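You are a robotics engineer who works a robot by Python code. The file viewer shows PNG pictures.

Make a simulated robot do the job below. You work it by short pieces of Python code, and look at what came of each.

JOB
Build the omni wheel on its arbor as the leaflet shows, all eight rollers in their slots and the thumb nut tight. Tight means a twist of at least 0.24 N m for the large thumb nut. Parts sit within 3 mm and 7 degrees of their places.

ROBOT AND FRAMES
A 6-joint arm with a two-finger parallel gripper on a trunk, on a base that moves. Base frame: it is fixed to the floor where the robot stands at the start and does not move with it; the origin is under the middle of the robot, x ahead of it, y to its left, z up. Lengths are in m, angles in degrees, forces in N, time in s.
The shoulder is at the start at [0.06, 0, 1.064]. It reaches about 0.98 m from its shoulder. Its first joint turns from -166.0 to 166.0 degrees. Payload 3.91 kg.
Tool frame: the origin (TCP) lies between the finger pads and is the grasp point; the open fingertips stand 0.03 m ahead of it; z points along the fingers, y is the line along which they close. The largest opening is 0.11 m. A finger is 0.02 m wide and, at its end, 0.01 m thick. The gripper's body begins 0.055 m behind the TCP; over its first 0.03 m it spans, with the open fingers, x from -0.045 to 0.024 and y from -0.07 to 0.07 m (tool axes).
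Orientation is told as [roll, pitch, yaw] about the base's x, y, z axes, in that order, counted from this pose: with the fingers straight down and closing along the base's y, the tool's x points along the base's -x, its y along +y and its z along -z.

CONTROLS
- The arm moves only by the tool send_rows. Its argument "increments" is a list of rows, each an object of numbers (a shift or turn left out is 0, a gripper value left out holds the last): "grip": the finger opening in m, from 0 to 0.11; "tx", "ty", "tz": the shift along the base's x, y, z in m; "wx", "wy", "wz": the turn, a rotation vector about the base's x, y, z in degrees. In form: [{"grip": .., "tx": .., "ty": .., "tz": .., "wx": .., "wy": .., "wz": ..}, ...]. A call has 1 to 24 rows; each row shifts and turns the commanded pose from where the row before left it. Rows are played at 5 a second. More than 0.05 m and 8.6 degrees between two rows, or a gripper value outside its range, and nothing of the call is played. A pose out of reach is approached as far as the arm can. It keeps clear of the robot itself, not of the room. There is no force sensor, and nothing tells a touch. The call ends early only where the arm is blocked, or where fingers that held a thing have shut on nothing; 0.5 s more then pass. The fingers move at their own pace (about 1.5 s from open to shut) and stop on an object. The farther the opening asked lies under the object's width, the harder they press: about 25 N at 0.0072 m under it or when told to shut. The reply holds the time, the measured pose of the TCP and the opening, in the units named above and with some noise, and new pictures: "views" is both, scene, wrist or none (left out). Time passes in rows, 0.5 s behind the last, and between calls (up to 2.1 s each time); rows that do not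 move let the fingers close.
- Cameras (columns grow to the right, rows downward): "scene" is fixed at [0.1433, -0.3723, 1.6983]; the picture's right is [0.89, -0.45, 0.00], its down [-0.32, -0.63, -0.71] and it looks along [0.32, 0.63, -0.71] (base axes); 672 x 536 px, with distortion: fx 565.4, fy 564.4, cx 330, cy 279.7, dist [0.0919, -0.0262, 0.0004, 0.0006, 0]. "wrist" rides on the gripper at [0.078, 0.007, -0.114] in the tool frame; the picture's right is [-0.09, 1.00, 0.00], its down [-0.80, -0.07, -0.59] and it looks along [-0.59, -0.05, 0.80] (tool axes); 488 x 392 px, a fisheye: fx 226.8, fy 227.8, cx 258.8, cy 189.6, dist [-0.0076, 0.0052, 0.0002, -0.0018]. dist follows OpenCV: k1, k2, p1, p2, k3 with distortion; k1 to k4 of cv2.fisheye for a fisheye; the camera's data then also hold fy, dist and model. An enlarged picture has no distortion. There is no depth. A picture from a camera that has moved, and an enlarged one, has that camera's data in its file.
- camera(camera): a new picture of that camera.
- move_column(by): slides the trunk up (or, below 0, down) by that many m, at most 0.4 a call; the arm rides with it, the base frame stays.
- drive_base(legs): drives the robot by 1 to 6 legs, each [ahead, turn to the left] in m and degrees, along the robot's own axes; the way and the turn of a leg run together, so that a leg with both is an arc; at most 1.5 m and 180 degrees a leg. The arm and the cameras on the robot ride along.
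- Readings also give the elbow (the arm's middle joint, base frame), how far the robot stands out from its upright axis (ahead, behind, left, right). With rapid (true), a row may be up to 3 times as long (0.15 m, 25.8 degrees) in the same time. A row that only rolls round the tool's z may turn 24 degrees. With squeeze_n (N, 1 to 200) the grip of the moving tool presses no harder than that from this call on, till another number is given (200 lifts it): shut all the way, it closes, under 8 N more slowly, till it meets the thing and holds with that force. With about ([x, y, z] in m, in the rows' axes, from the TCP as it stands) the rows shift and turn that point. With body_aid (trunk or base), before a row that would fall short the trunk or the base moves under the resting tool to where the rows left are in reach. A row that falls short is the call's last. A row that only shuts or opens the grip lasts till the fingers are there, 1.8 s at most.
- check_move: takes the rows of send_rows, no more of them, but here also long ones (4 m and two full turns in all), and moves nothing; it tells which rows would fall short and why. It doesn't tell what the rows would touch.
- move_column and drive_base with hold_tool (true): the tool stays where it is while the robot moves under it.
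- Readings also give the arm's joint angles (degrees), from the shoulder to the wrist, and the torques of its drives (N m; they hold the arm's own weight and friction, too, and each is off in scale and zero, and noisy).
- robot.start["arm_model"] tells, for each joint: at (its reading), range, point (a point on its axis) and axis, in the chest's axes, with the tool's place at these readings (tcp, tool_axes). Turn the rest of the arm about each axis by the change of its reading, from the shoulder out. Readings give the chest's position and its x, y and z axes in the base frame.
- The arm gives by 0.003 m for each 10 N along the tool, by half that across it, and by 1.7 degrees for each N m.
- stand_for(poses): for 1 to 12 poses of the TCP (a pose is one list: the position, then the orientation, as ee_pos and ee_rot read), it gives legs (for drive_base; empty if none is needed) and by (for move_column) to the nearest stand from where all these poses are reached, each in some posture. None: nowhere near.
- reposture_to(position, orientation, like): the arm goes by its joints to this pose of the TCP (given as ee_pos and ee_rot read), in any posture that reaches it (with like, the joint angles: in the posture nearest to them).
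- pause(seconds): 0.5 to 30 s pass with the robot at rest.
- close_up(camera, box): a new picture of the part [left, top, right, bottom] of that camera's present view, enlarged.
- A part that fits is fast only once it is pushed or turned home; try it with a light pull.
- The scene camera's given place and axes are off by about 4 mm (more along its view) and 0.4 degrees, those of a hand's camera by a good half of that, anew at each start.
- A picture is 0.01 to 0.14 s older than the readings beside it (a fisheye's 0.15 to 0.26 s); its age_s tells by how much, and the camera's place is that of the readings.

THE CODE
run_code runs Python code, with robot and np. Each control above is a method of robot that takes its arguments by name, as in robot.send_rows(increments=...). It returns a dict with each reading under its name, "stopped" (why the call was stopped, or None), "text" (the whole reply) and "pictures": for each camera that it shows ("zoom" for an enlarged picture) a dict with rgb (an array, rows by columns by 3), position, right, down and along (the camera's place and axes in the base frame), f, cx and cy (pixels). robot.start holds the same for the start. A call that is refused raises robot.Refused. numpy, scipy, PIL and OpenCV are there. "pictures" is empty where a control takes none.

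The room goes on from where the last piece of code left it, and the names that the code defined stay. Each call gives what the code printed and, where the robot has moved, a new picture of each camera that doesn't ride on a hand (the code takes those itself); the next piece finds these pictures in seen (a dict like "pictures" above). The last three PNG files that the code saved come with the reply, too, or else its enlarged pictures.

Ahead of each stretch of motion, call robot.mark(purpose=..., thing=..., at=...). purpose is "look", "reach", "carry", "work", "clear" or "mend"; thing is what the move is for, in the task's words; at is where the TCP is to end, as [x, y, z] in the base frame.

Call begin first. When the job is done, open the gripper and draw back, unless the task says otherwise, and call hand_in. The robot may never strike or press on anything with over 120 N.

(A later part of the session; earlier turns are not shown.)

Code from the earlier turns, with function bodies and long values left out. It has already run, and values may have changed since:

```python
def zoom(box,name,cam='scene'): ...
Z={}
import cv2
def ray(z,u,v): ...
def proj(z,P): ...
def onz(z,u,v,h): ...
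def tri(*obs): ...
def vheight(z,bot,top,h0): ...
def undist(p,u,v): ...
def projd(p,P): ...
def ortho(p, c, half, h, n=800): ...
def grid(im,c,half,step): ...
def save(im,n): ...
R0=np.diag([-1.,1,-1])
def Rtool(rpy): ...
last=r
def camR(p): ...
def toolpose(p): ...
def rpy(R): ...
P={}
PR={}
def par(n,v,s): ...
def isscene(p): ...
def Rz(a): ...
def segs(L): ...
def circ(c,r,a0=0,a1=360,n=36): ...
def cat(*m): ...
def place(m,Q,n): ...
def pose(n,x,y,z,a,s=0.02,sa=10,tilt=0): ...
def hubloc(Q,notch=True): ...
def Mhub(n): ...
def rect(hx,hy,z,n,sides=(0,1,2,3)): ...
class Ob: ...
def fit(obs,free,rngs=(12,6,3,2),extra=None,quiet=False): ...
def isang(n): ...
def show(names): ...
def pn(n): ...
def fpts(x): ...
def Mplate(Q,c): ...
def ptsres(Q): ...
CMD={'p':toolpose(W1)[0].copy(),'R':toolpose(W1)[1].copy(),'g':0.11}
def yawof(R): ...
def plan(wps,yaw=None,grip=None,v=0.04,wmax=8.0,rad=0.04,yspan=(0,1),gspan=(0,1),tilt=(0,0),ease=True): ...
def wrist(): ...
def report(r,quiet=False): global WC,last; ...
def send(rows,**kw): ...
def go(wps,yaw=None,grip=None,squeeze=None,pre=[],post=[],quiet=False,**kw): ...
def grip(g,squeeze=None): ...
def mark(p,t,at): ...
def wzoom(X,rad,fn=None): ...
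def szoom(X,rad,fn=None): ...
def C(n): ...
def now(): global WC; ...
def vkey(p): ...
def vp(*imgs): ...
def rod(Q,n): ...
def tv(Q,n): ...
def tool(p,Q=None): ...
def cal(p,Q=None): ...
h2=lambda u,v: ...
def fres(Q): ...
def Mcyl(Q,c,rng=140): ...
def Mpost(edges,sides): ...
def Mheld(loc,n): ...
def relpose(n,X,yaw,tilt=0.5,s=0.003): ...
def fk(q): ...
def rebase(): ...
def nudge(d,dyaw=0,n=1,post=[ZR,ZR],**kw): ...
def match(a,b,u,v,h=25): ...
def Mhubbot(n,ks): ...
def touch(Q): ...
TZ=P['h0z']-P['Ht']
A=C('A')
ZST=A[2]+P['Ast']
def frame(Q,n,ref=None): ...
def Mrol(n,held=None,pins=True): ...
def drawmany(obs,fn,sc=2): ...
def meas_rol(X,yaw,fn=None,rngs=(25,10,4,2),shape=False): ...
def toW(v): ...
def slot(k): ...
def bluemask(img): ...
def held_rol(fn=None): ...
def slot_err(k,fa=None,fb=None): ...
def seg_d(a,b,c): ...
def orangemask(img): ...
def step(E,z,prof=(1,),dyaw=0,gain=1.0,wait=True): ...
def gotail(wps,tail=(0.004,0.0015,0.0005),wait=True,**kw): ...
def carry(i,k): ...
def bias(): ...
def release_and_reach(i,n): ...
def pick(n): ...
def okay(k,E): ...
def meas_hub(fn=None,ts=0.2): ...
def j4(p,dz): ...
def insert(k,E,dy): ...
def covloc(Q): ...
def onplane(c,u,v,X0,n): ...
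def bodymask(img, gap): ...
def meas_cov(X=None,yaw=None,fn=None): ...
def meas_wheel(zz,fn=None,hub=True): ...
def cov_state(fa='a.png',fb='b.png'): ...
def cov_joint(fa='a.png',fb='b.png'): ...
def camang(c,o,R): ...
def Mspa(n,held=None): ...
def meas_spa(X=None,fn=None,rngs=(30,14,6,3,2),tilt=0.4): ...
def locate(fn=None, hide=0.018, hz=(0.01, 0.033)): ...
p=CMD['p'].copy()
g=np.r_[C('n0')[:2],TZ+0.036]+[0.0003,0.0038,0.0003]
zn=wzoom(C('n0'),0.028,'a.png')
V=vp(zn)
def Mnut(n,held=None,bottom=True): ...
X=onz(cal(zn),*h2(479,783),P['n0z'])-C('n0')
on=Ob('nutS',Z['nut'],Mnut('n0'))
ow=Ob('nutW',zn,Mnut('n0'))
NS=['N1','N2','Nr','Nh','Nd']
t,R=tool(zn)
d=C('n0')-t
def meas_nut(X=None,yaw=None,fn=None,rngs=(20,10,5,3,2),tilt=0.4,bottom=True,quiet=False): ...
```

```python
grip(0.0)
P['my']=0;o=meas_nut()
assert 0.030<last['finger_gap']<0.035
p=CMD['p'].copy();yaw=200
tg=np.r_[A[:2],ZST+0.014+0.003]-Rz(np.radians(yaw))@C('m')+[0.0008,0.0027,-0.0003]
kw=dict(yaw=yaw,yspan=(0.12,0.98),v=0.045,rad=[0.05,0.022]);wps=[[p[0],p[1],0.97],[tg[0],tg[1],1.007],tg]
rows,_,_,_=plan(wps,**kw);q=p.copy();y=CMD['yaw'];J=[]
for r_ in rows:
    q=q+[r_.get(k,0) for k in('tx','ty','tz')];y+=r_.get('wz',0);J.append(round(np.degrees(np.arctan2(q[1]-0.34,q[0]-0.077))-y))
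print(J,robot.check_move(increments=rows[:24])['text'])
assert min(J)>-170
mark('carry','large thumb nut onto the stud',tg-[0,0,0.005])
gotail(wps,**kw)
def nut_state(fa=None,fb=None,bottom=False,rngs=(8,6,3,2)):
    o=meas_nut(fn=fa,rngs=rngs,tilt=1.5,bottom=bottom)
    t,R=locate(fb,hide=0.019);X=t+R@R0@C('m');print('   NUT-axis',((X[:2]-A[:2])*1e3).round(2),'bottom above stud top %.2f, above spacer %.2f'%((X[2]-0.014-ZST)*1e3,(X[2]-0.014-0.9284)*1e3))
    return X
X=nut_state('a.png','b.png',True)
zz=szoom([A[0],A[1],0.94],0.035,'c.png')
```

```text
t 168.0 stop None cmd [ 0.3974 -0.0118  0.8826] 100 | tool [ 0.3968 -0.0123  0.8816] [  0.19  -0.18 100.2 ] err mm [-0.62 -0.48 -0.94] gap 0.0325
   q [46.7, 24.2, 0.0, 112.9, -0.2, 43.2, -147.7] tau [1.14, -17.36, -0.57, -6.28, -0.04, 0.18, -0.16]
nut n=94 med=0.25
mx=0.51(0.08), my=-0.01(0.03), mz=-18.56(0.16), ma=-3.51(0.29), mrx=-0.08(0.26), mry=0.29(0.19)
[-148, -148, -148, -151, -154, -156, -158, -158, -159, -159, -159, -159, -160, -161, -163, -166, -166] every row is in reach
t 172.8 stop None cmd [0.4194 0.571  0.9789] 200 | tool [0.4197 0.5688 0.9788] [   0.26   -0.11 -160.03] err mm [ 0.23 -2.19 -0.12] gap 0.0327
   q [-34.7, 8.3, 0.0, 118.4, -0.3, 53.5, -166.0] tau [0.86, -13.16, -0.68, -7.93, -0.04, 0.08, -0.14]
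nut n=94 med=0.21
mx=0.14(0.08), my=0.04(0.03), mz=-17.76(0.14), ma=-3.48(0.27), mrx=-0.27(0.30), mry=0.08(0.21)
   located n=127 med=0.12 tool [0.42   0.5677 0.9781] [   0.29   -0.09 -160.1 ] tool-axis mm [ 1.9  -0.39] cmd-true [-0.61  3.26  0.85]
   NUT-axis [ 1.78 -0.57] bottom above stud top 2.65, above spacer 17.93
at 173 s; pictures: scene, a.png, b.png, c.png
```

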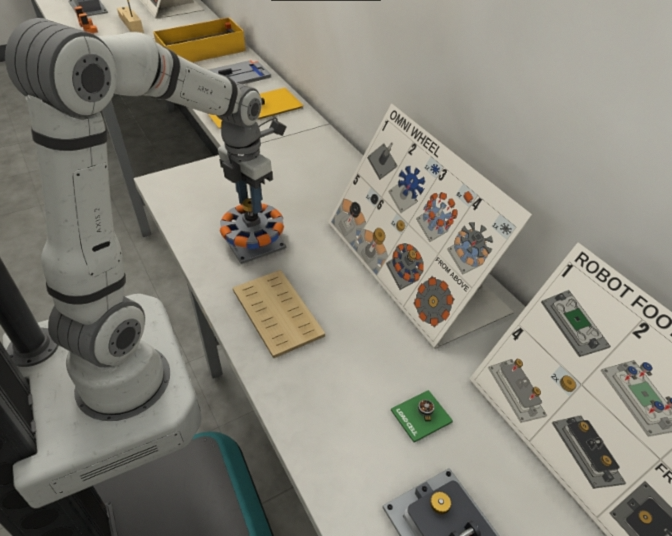

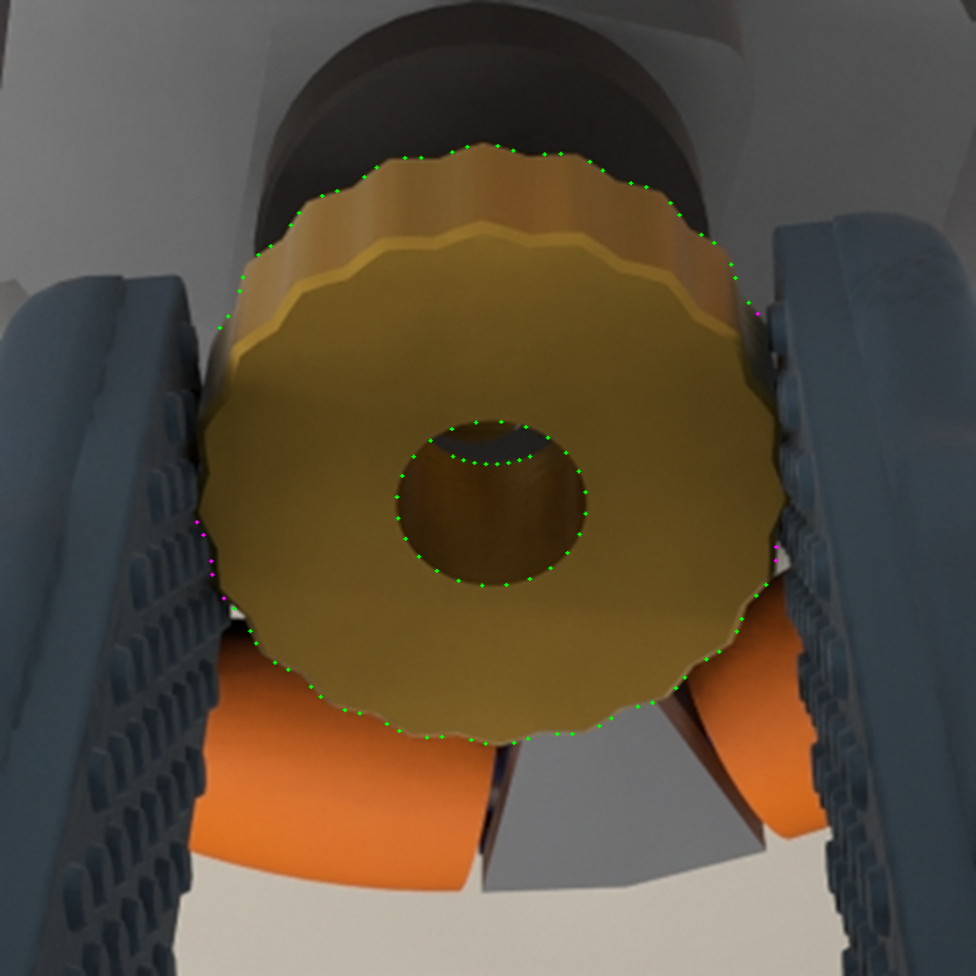

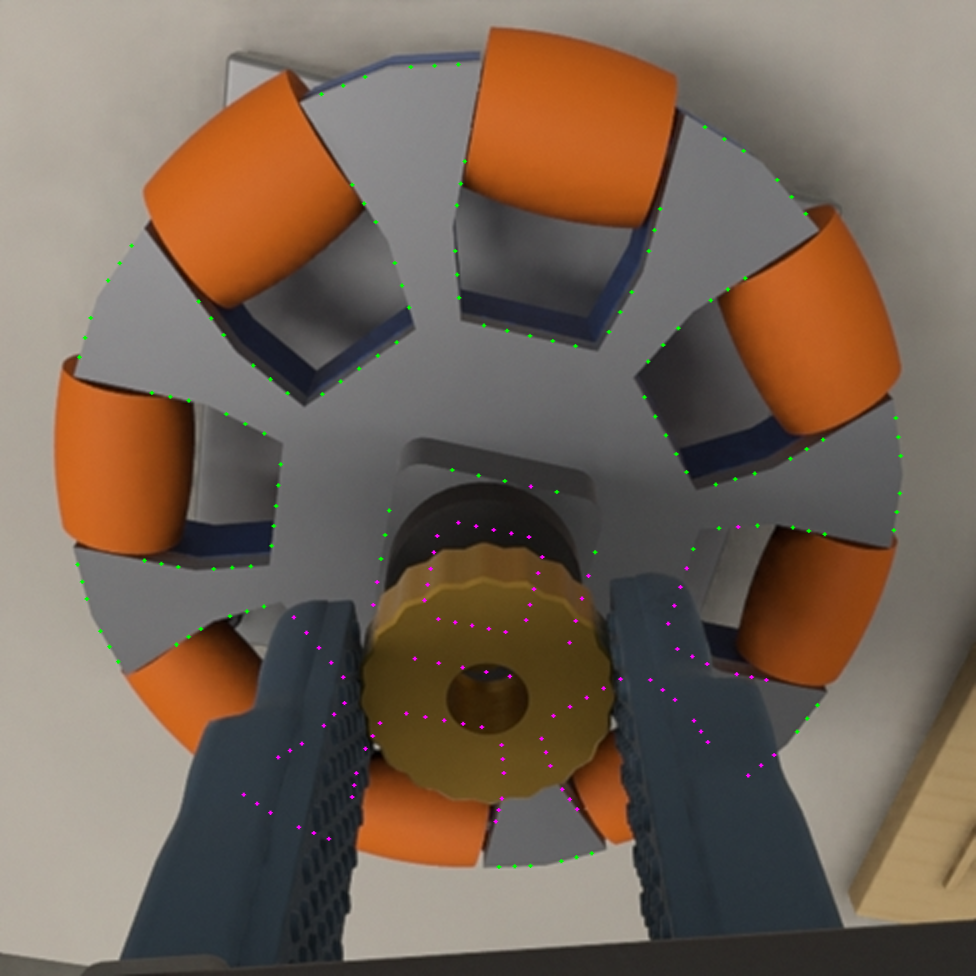

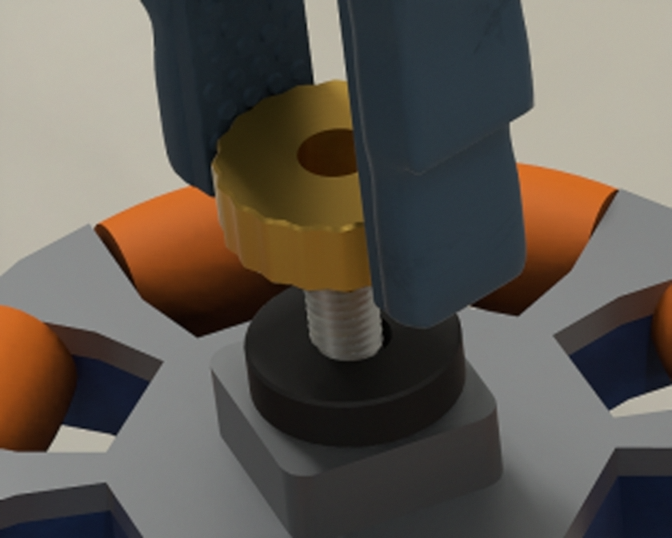

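```python
print(onz(cal(zz),338,152,X[2]),proj(cal(zz),X))
def goldmask(img):
    a=img['rgb'].astype(int);m=((a[...,0]>1.6*a[...,2])&(a[...,0]>35)).astype(np.uint8);m=cv2.dilate(m,np.ones((5,5),np.uint8))
    def f(p,u,c):
        i=np.clip(np.round(u).astype(int),0,[m.shape[1]-1,m.shape[0]-1]);return m[i[:,1],i[:,0]]>0
    return f
def nut_scene(X,fn='c.png',onaxis=False):
    zz=szoom([A[0],A[1],0.94],0.035);t,R=tool(WC)
    pose('n1',*X,yawof(R)+np.degrees(P['ma']),s=0.001,sa=2,tilt=0.5)
    if onaxis: PR['n1x']=(A[0],0.0003);PR['n1y']=(A[1],0.0001);PR['n1z']=(X[2],0.003)
    o=Ob('nS',zz,Mnut('n1',None,False),mask=goldmask(zz));fit([o],pn('n1'),rngs=(9,5,3,2),quiet=True);o.draw(fn)
    print('   scene nut med %.2f'%np.median(np.abs(o.res(P))),'axis',((C('n1')[:2]-A[:2])*1e3).round(2),'above spacer %.2f'%((P['n1z']-0.9424)*1e3),'yaw %.2f'%np.degrees(P['n1a']))
nut_scene(X)
step(np.r_[0.0016,-0.0005,X[2]],X[2]-0.0012,prof=(1,1),gain=0.7)
X=nut_state('a.png');nut_scene(X)
```

```text
[0.42   0.5673 0.9603] [[336.9494 150.9829]]
   scene nut med 0.37 axis [ 1.77 -0.27] above spacer 17.59 yaw -163.63
t 173.7 stop None cmd [0.4183 0.5713 0.9777] 200 | tool [0.4178 0.5703 0.9783] [   0.29   -0.25 -160.1 ] err mm [-0.51 -1.01  0.57] gap 0.0327
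   q [-34.9, 8.2, 0.0, 118.6, -0.3, 53.4, -165.8] tau [0.78, -13.27, -0.58, -7.89, -0.01, 0.09, -0.11]
nut n=83 med=0.12
mx=0.13(0.07), my=0.05(0.03), mz=-17.78(0.13), ma=-3.45(0.24), mrx=-0.17(0.28), mry=-0.13(0.27)
   located n=129 med=0.14 tool [0.4184 0.5688 0.9777] [   0.31   -0.2  -160.13] tool-axis mm [0.29 0.68] cmd-true [-0.12  2.54  0.04]
   NUT-axis [0.15 0.48] bottom above stud top 2.25, above spacer 17.52
   scene nut med 0.36 axis [0.06 0.67] above spacer 17.18 yaw -163.83
at 174 s; pictures: scene, a.png, c.png
```

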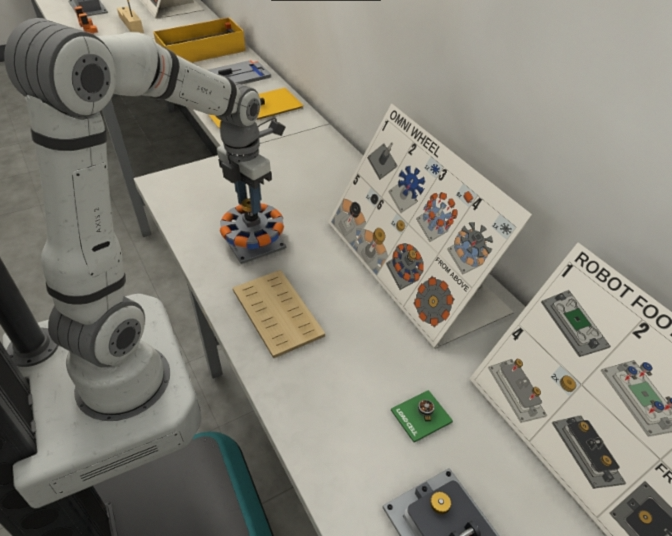

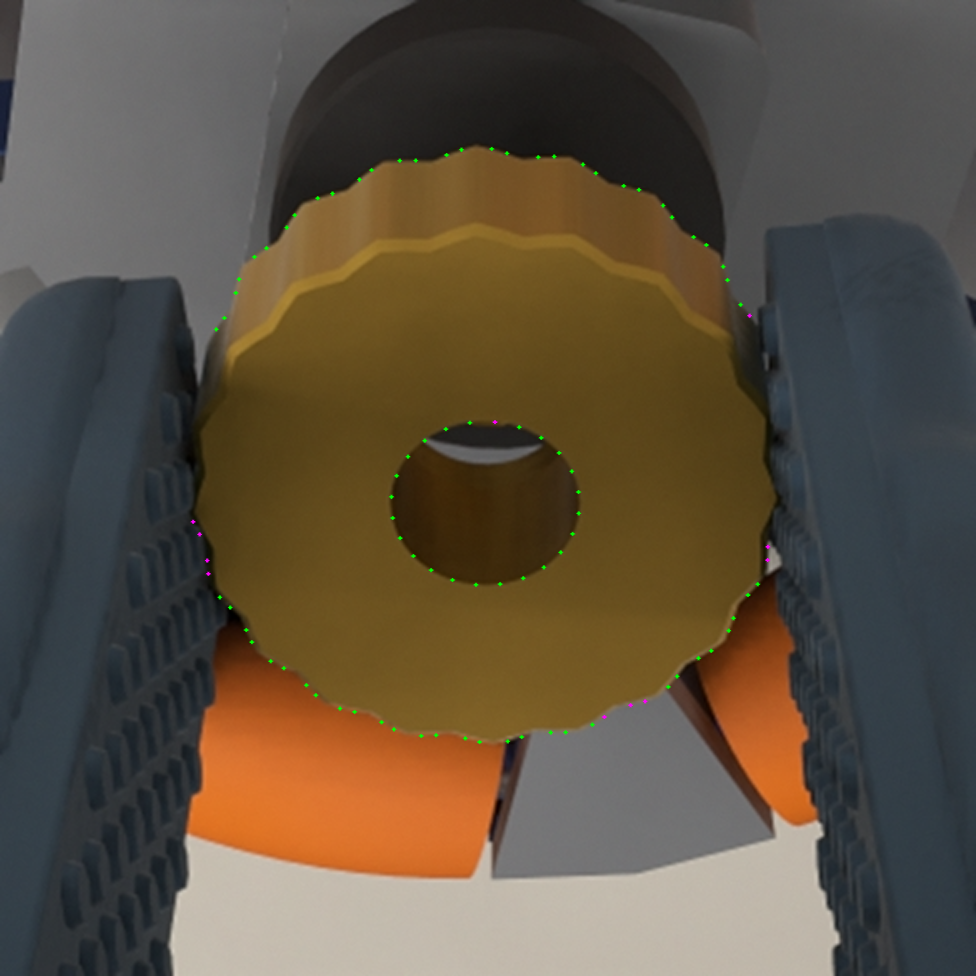

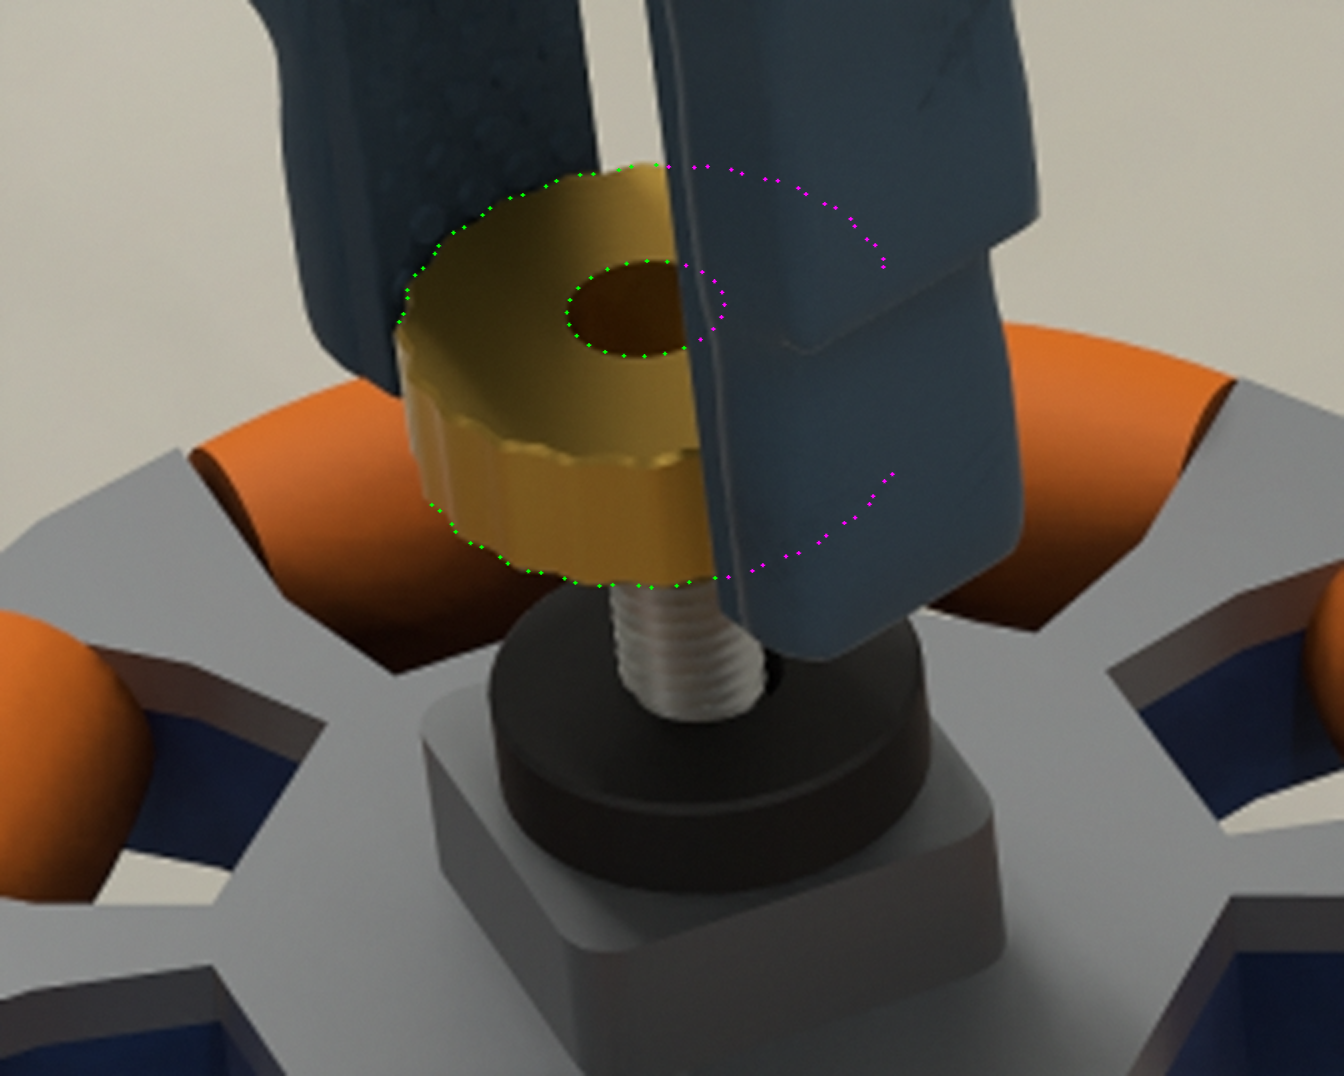

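```python
step(np.r_[0.0001,0.00055,X[2]],X[2]-0.006,prof=(1,2,2,1),gain=0.55)
X=nut_state('a.png');nut_scene(X)
```

```text
t 175.1 stop None cmd [0.4183 0.571  0.9717] 200 | tool [0.4175 0.5692 0.9737] [   0.25   -0.08 -159.99] err mm [-0.72 -1.86  1.94] gap 0.0327
   q [-34.9, 8.4, 0.0, 119.1, -0.3, 52.6, -165.9] tau [0.82, -13.35, -0.41, -7.54, -0.09, 0.21, -0.12]
nut n=87 med=0.12
mx=0.19(0.07), my=0.04(0.03), mz=-17.89(0.14), ma=-3.42(0.26), mrx=-0.24(0.30), mry=-0.02(0.26)
   located n=128 med=0.11 tool [0.4181 0.5679 0.9729] [   0.28   -0.06 -160.09] tool-axis mm [-0.03 -0.22] cmd-true [ 0.14  3.14 -1.18]
   NUT-axis [-0.18 -0.42] bottom above stud top -2.66, above spacer 12.62
   scene nut med 0.25 axis [-0.16 -0.23] above spacer 12.48 yaw -163.84
at 175 s; pictures: scene, a.png, c.png
```

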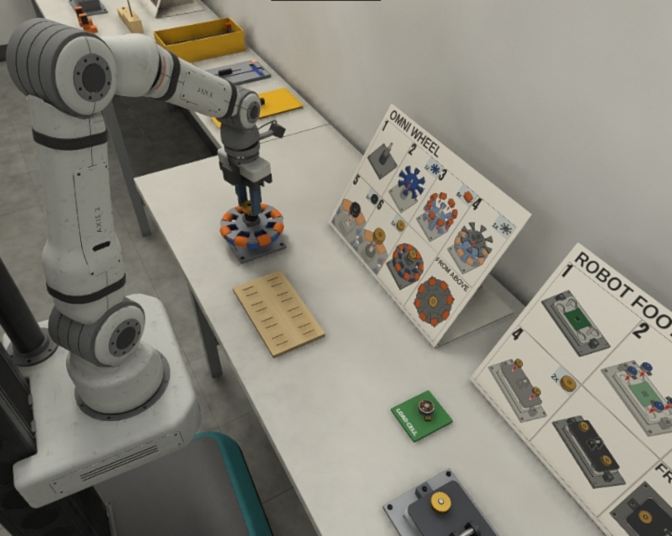

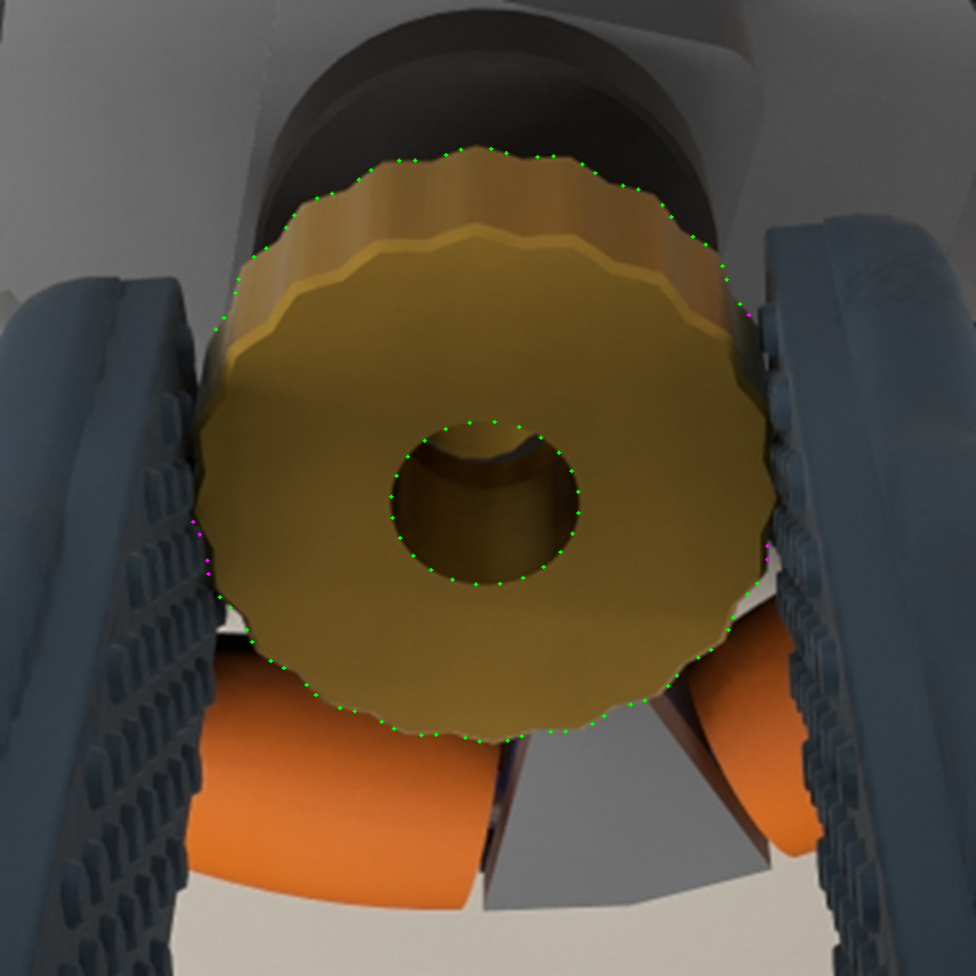

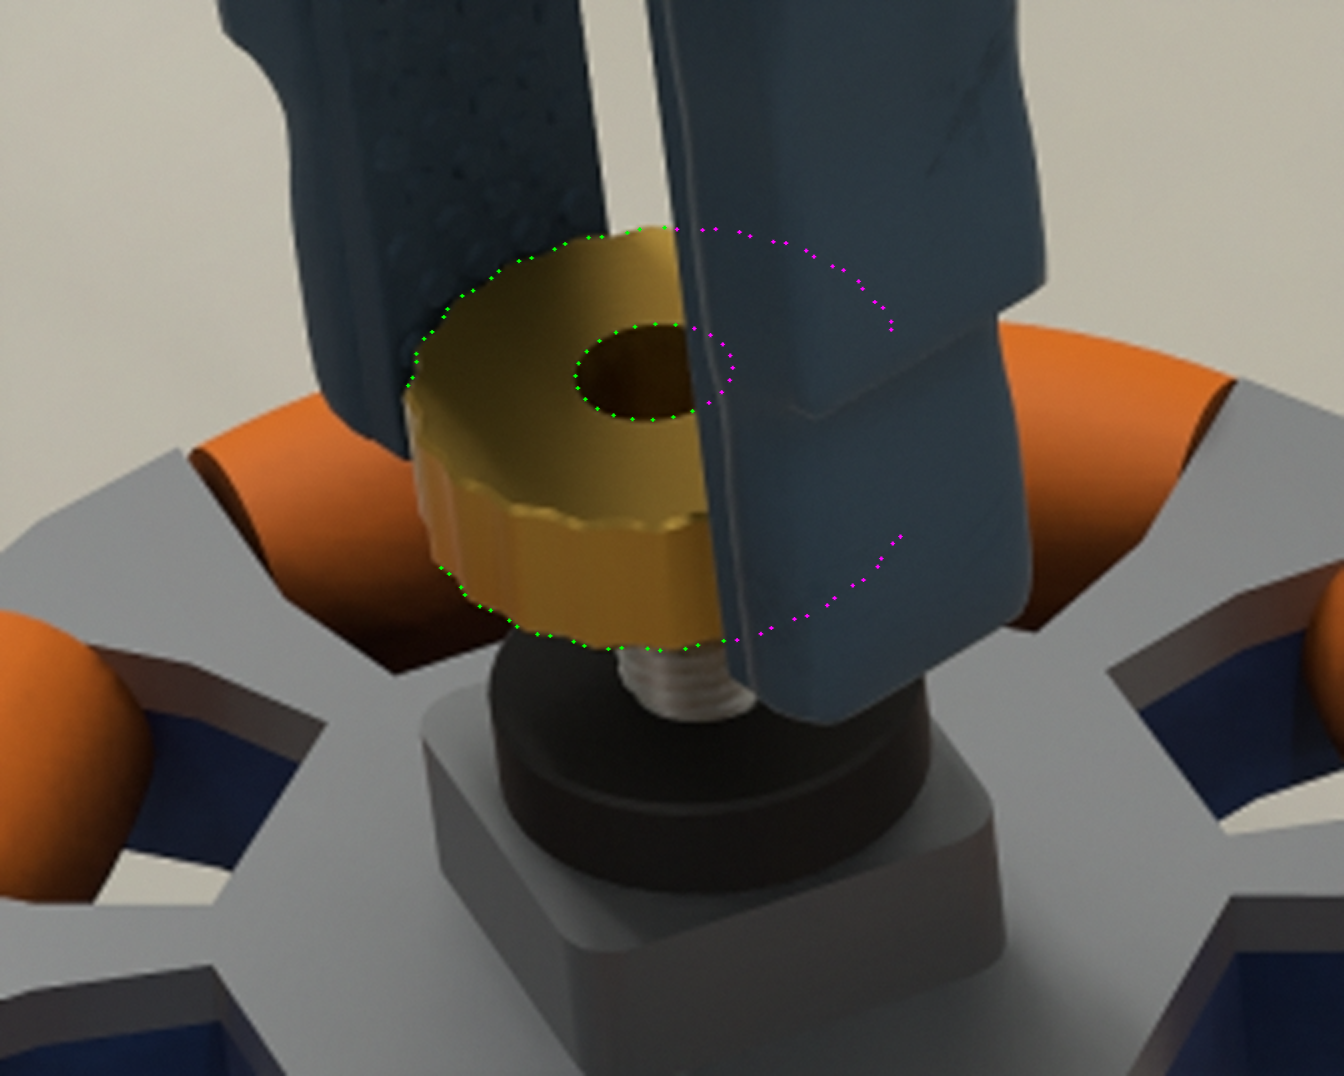

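```python
step(np.r_[0,0,X[2]],X[2]-0.003,prof=(1,1))
X=nut_state('a.png');nut_scene(X)
```

```text
t 176.3 stop None cmd [0.4183 0.571  0.9687] 200 | tool [0.4186 0.5684 0.9709] [   0.13   -0.2  -160.01] err mm [ 0.37 -2.6   2.12] gap 0.0327
   q [-34.7, 8.8, 0.0, 119.2, -0.2, 52.2, -166.1] tau [1.64, -13.32, -0.49, -7.74, -0.38, -0.02, -0.14]
nut n=87 med=0.16
mx=0.20(0.07), my=0.04(0.03), mz=-17.93(0.14), ma=-3.37(0.25), mrx=-0.37(0.30), mry=-0.05(0.27)
   located n=126 med=0.12 tool [0.4189 0.5679 0.9699] [   0.16   -0.17 -160.1 ] tool-axis mm [ 0.77 -0.17] cmd-true [-0.66  3.09 -1.2 ]
   NUT-axis [ 0.57 -0.34] bottom above stud top -5.67, above spacer 9.61
   scene nut med 0.31 axis [ 0.56 -0.07] above spacer 9.48 yaw -163.95
at 176 s; pictures: scene, a.png, c.png
```

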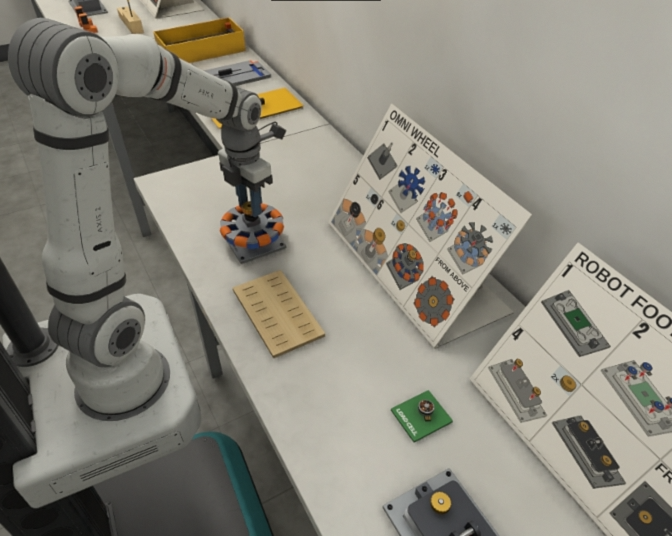

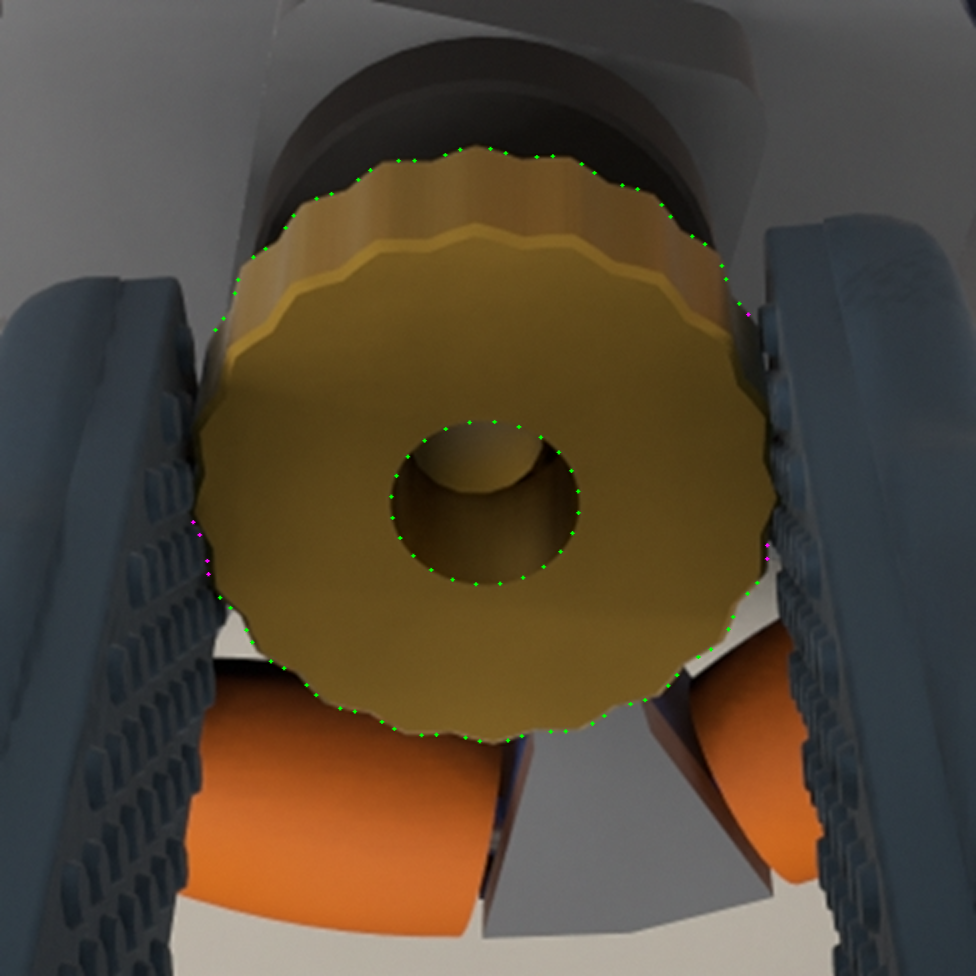

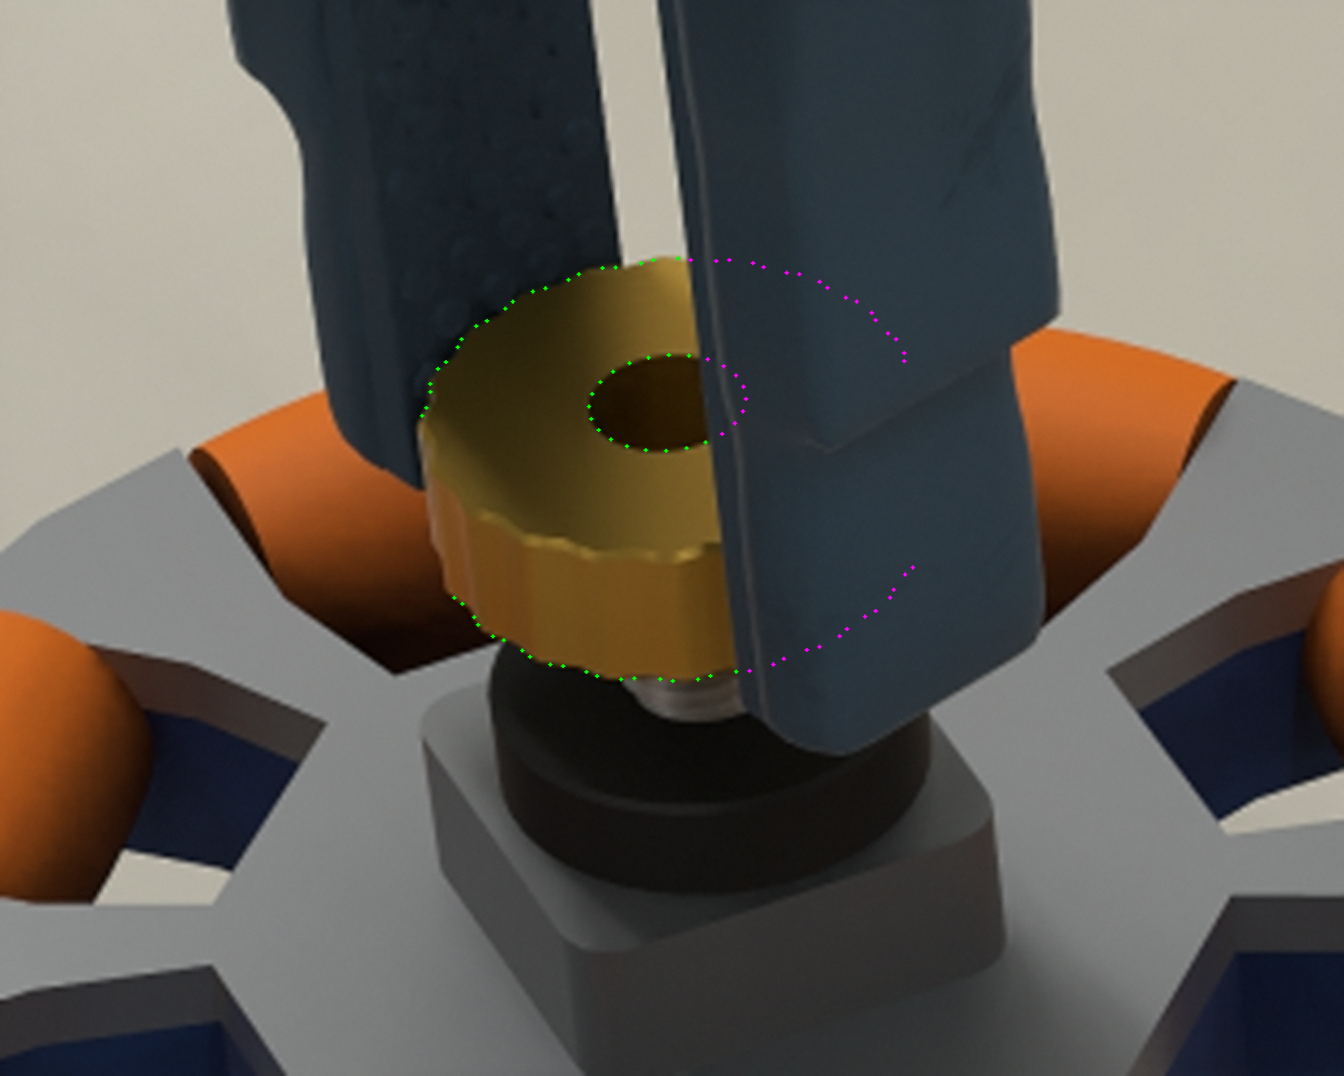

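```python
step(np.r_[0.0004,-0.0002,X[2]],X[2]-0.0045,prof=(1,1,1))
X=nut_state('a.png');nut_scene(X)
```

```text
t 177.6 stop None cmd [0.4179 0.5712 0.9642] 200 | tool [0.4179 0.5691 0.9685] [   0.16   -0.12 -159.95] err mm [ 0.06 -2.17  4.3 ] gap 0.0324
   q [-34.9, 9.0, 0.0, 119.4, -0.3, 51.7, -165.9] tau [0.8, -10.33, -0.63, -5.22, -0.01, -0.14, -0.16]
nut n=86 med=0.15
mx=0.06(0.07), my=0.06(0.03), mz=-18.13(0.14), ma=-2.23(0.25), mrx=-0.43(0.31), mry=-0.23(0.25)
   located n=125 med=0.13 tool [0.4184 0.5684 0.9674] [   0.21   -0.08 -160.09] tool-axis mm [0.23 0.28] cmd-true [-0.52  2.84 -3.2 ]
   NUT-axis [0.2  0.13] bottom above stud top -8.36, above spacer 6.91
   scene nut med 0.24 axis [0.19 0.36] above spacer 6.79 yaw -162.33
at 178 s; pictures: scene, a.png, c.png
```

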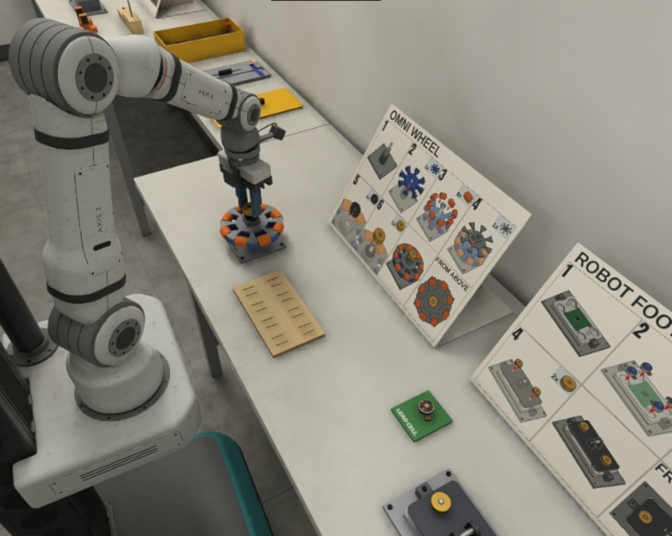

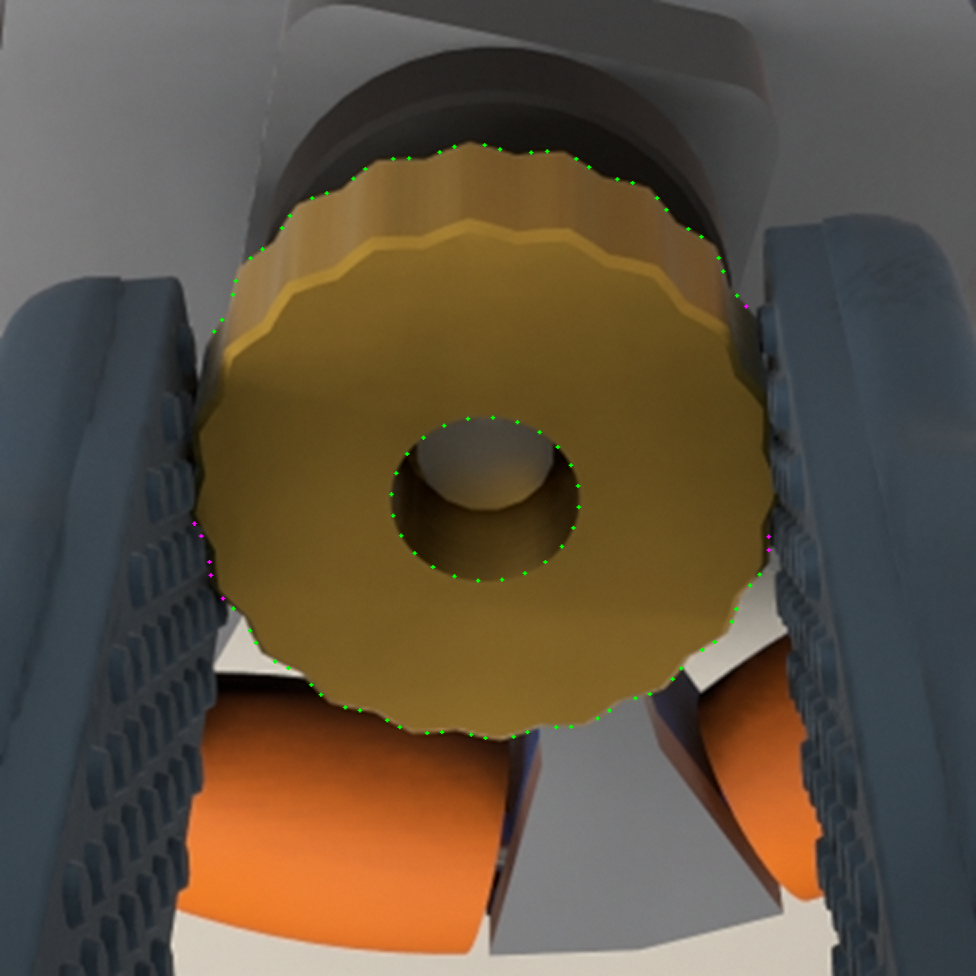

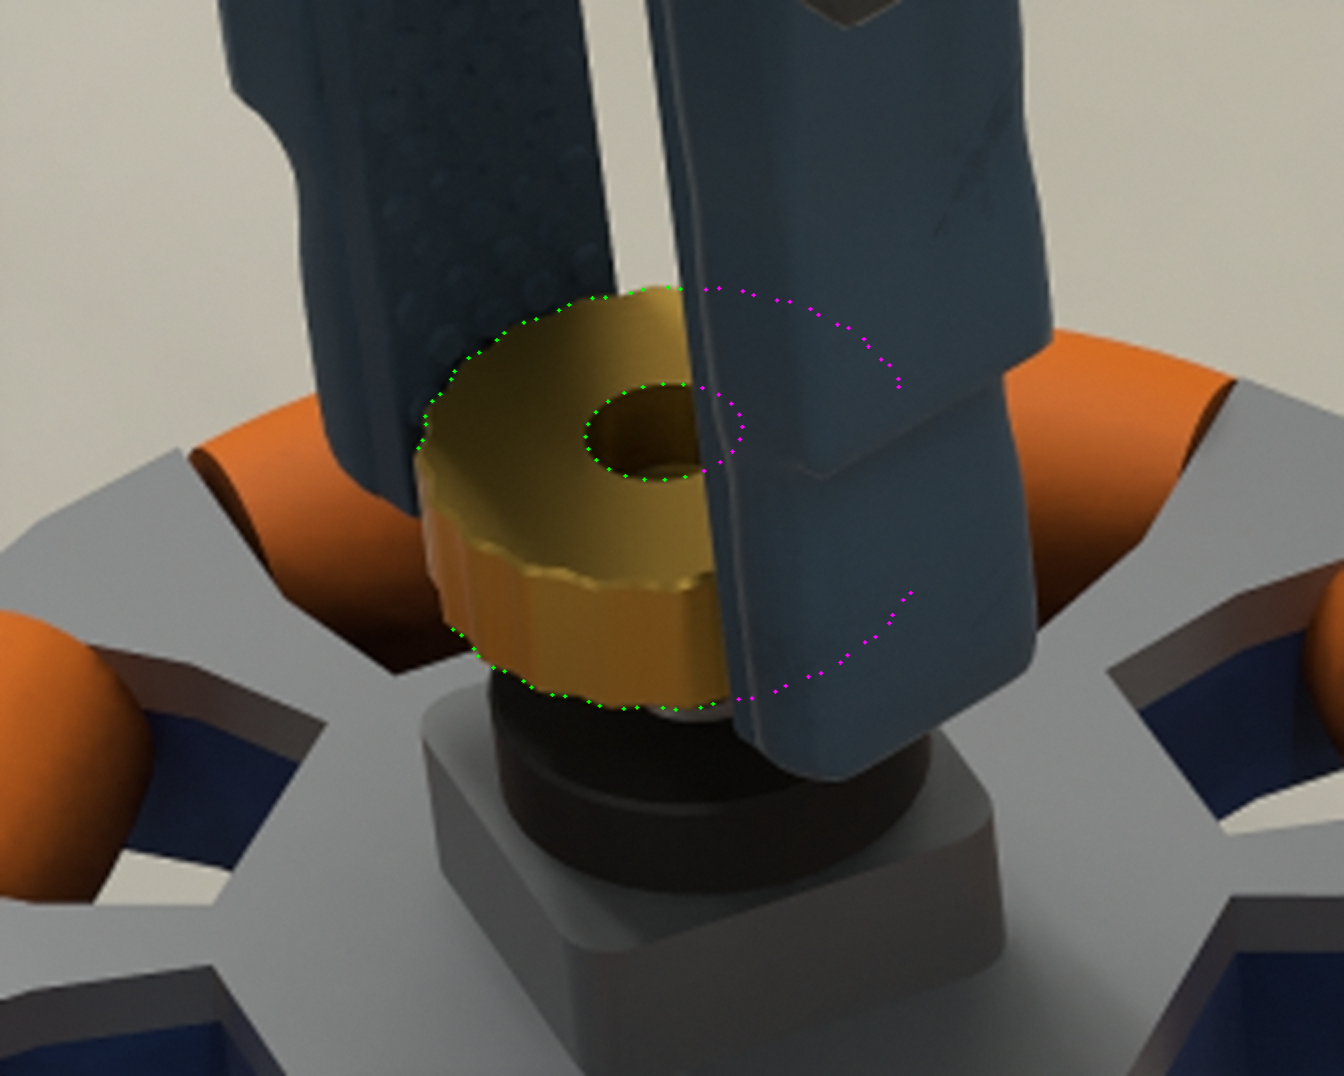

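```python
def roll(a,rate=22,wait=True,pre=[],post=[],**kw):
    n=int(np.ceil(abs(a)/rate));w=np.ones(n)
    if n>3: w=np.r_[0.5,np.ones(n-1),0.5]
    rows=[{'wz':float(a*x/w.sum())} for x in w]
    r=send(pre+rows+post,**kw);CMD['yaw']+=a;CMD['R']=Rz(np.radians(a))@CMD['R']
    for q in pre+post: CMD['p']=CMD['p']+[q.get(k,0) for k in('tx','ty','tz')]
    tau=r['joint torques']
    if wait and not r['stopped']: r=robot.pause(seconds=0.5)
    report(r);print('   tau at end of move',tau);return r
mark('work','screw down the large thumb nut',[A[0],A[1],0.9605])
roll(-160)
X=nut_state('a.png');nut_scene(X)
```

```text
t 180.5 stop None cmd [0.4179 0.5712 0.9642] 40 | tool [0.4182 0.569  0.9673] [-0.1  -0.23 39.95] err mm [ 0.31 -2.27  3.09] gap 0.0324
   q [-34.9, 8.8, 0.0, 119.8, -0.2, 51.2, -6.0] tau [0.36, -11.87, -0.61, -4.85, 0.15, 0.85, -0.12]
   tau at end of move [0.54, -12.13, -0.54, -4.56, 0.16, 0.83, -0.11]
nut n=86 med=0.17
mx=0.01(0.07), my=0.01(0.03), mz=-18.08(0.13), ma=-1.77(0.25), mrx=0.18(0.32), mry=-0.30(0.26)
   located n=124 med=0.11 tool [0.4181 0.5684 0.9667] [-0.1  -0.22 39.89] tool-axis mm [-0.05  0.28] cmd-true [-0.24  2.84 -2.47]
   NUT-axis [0.02 0.31] bottom above stud top -9.04, above spacer 6.23
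   scene nut med 0.28 axis [0.26 0.68] above spacer 5.91 yaw 38.02
at 180 s; pictures: scene, a.png, c.png
```

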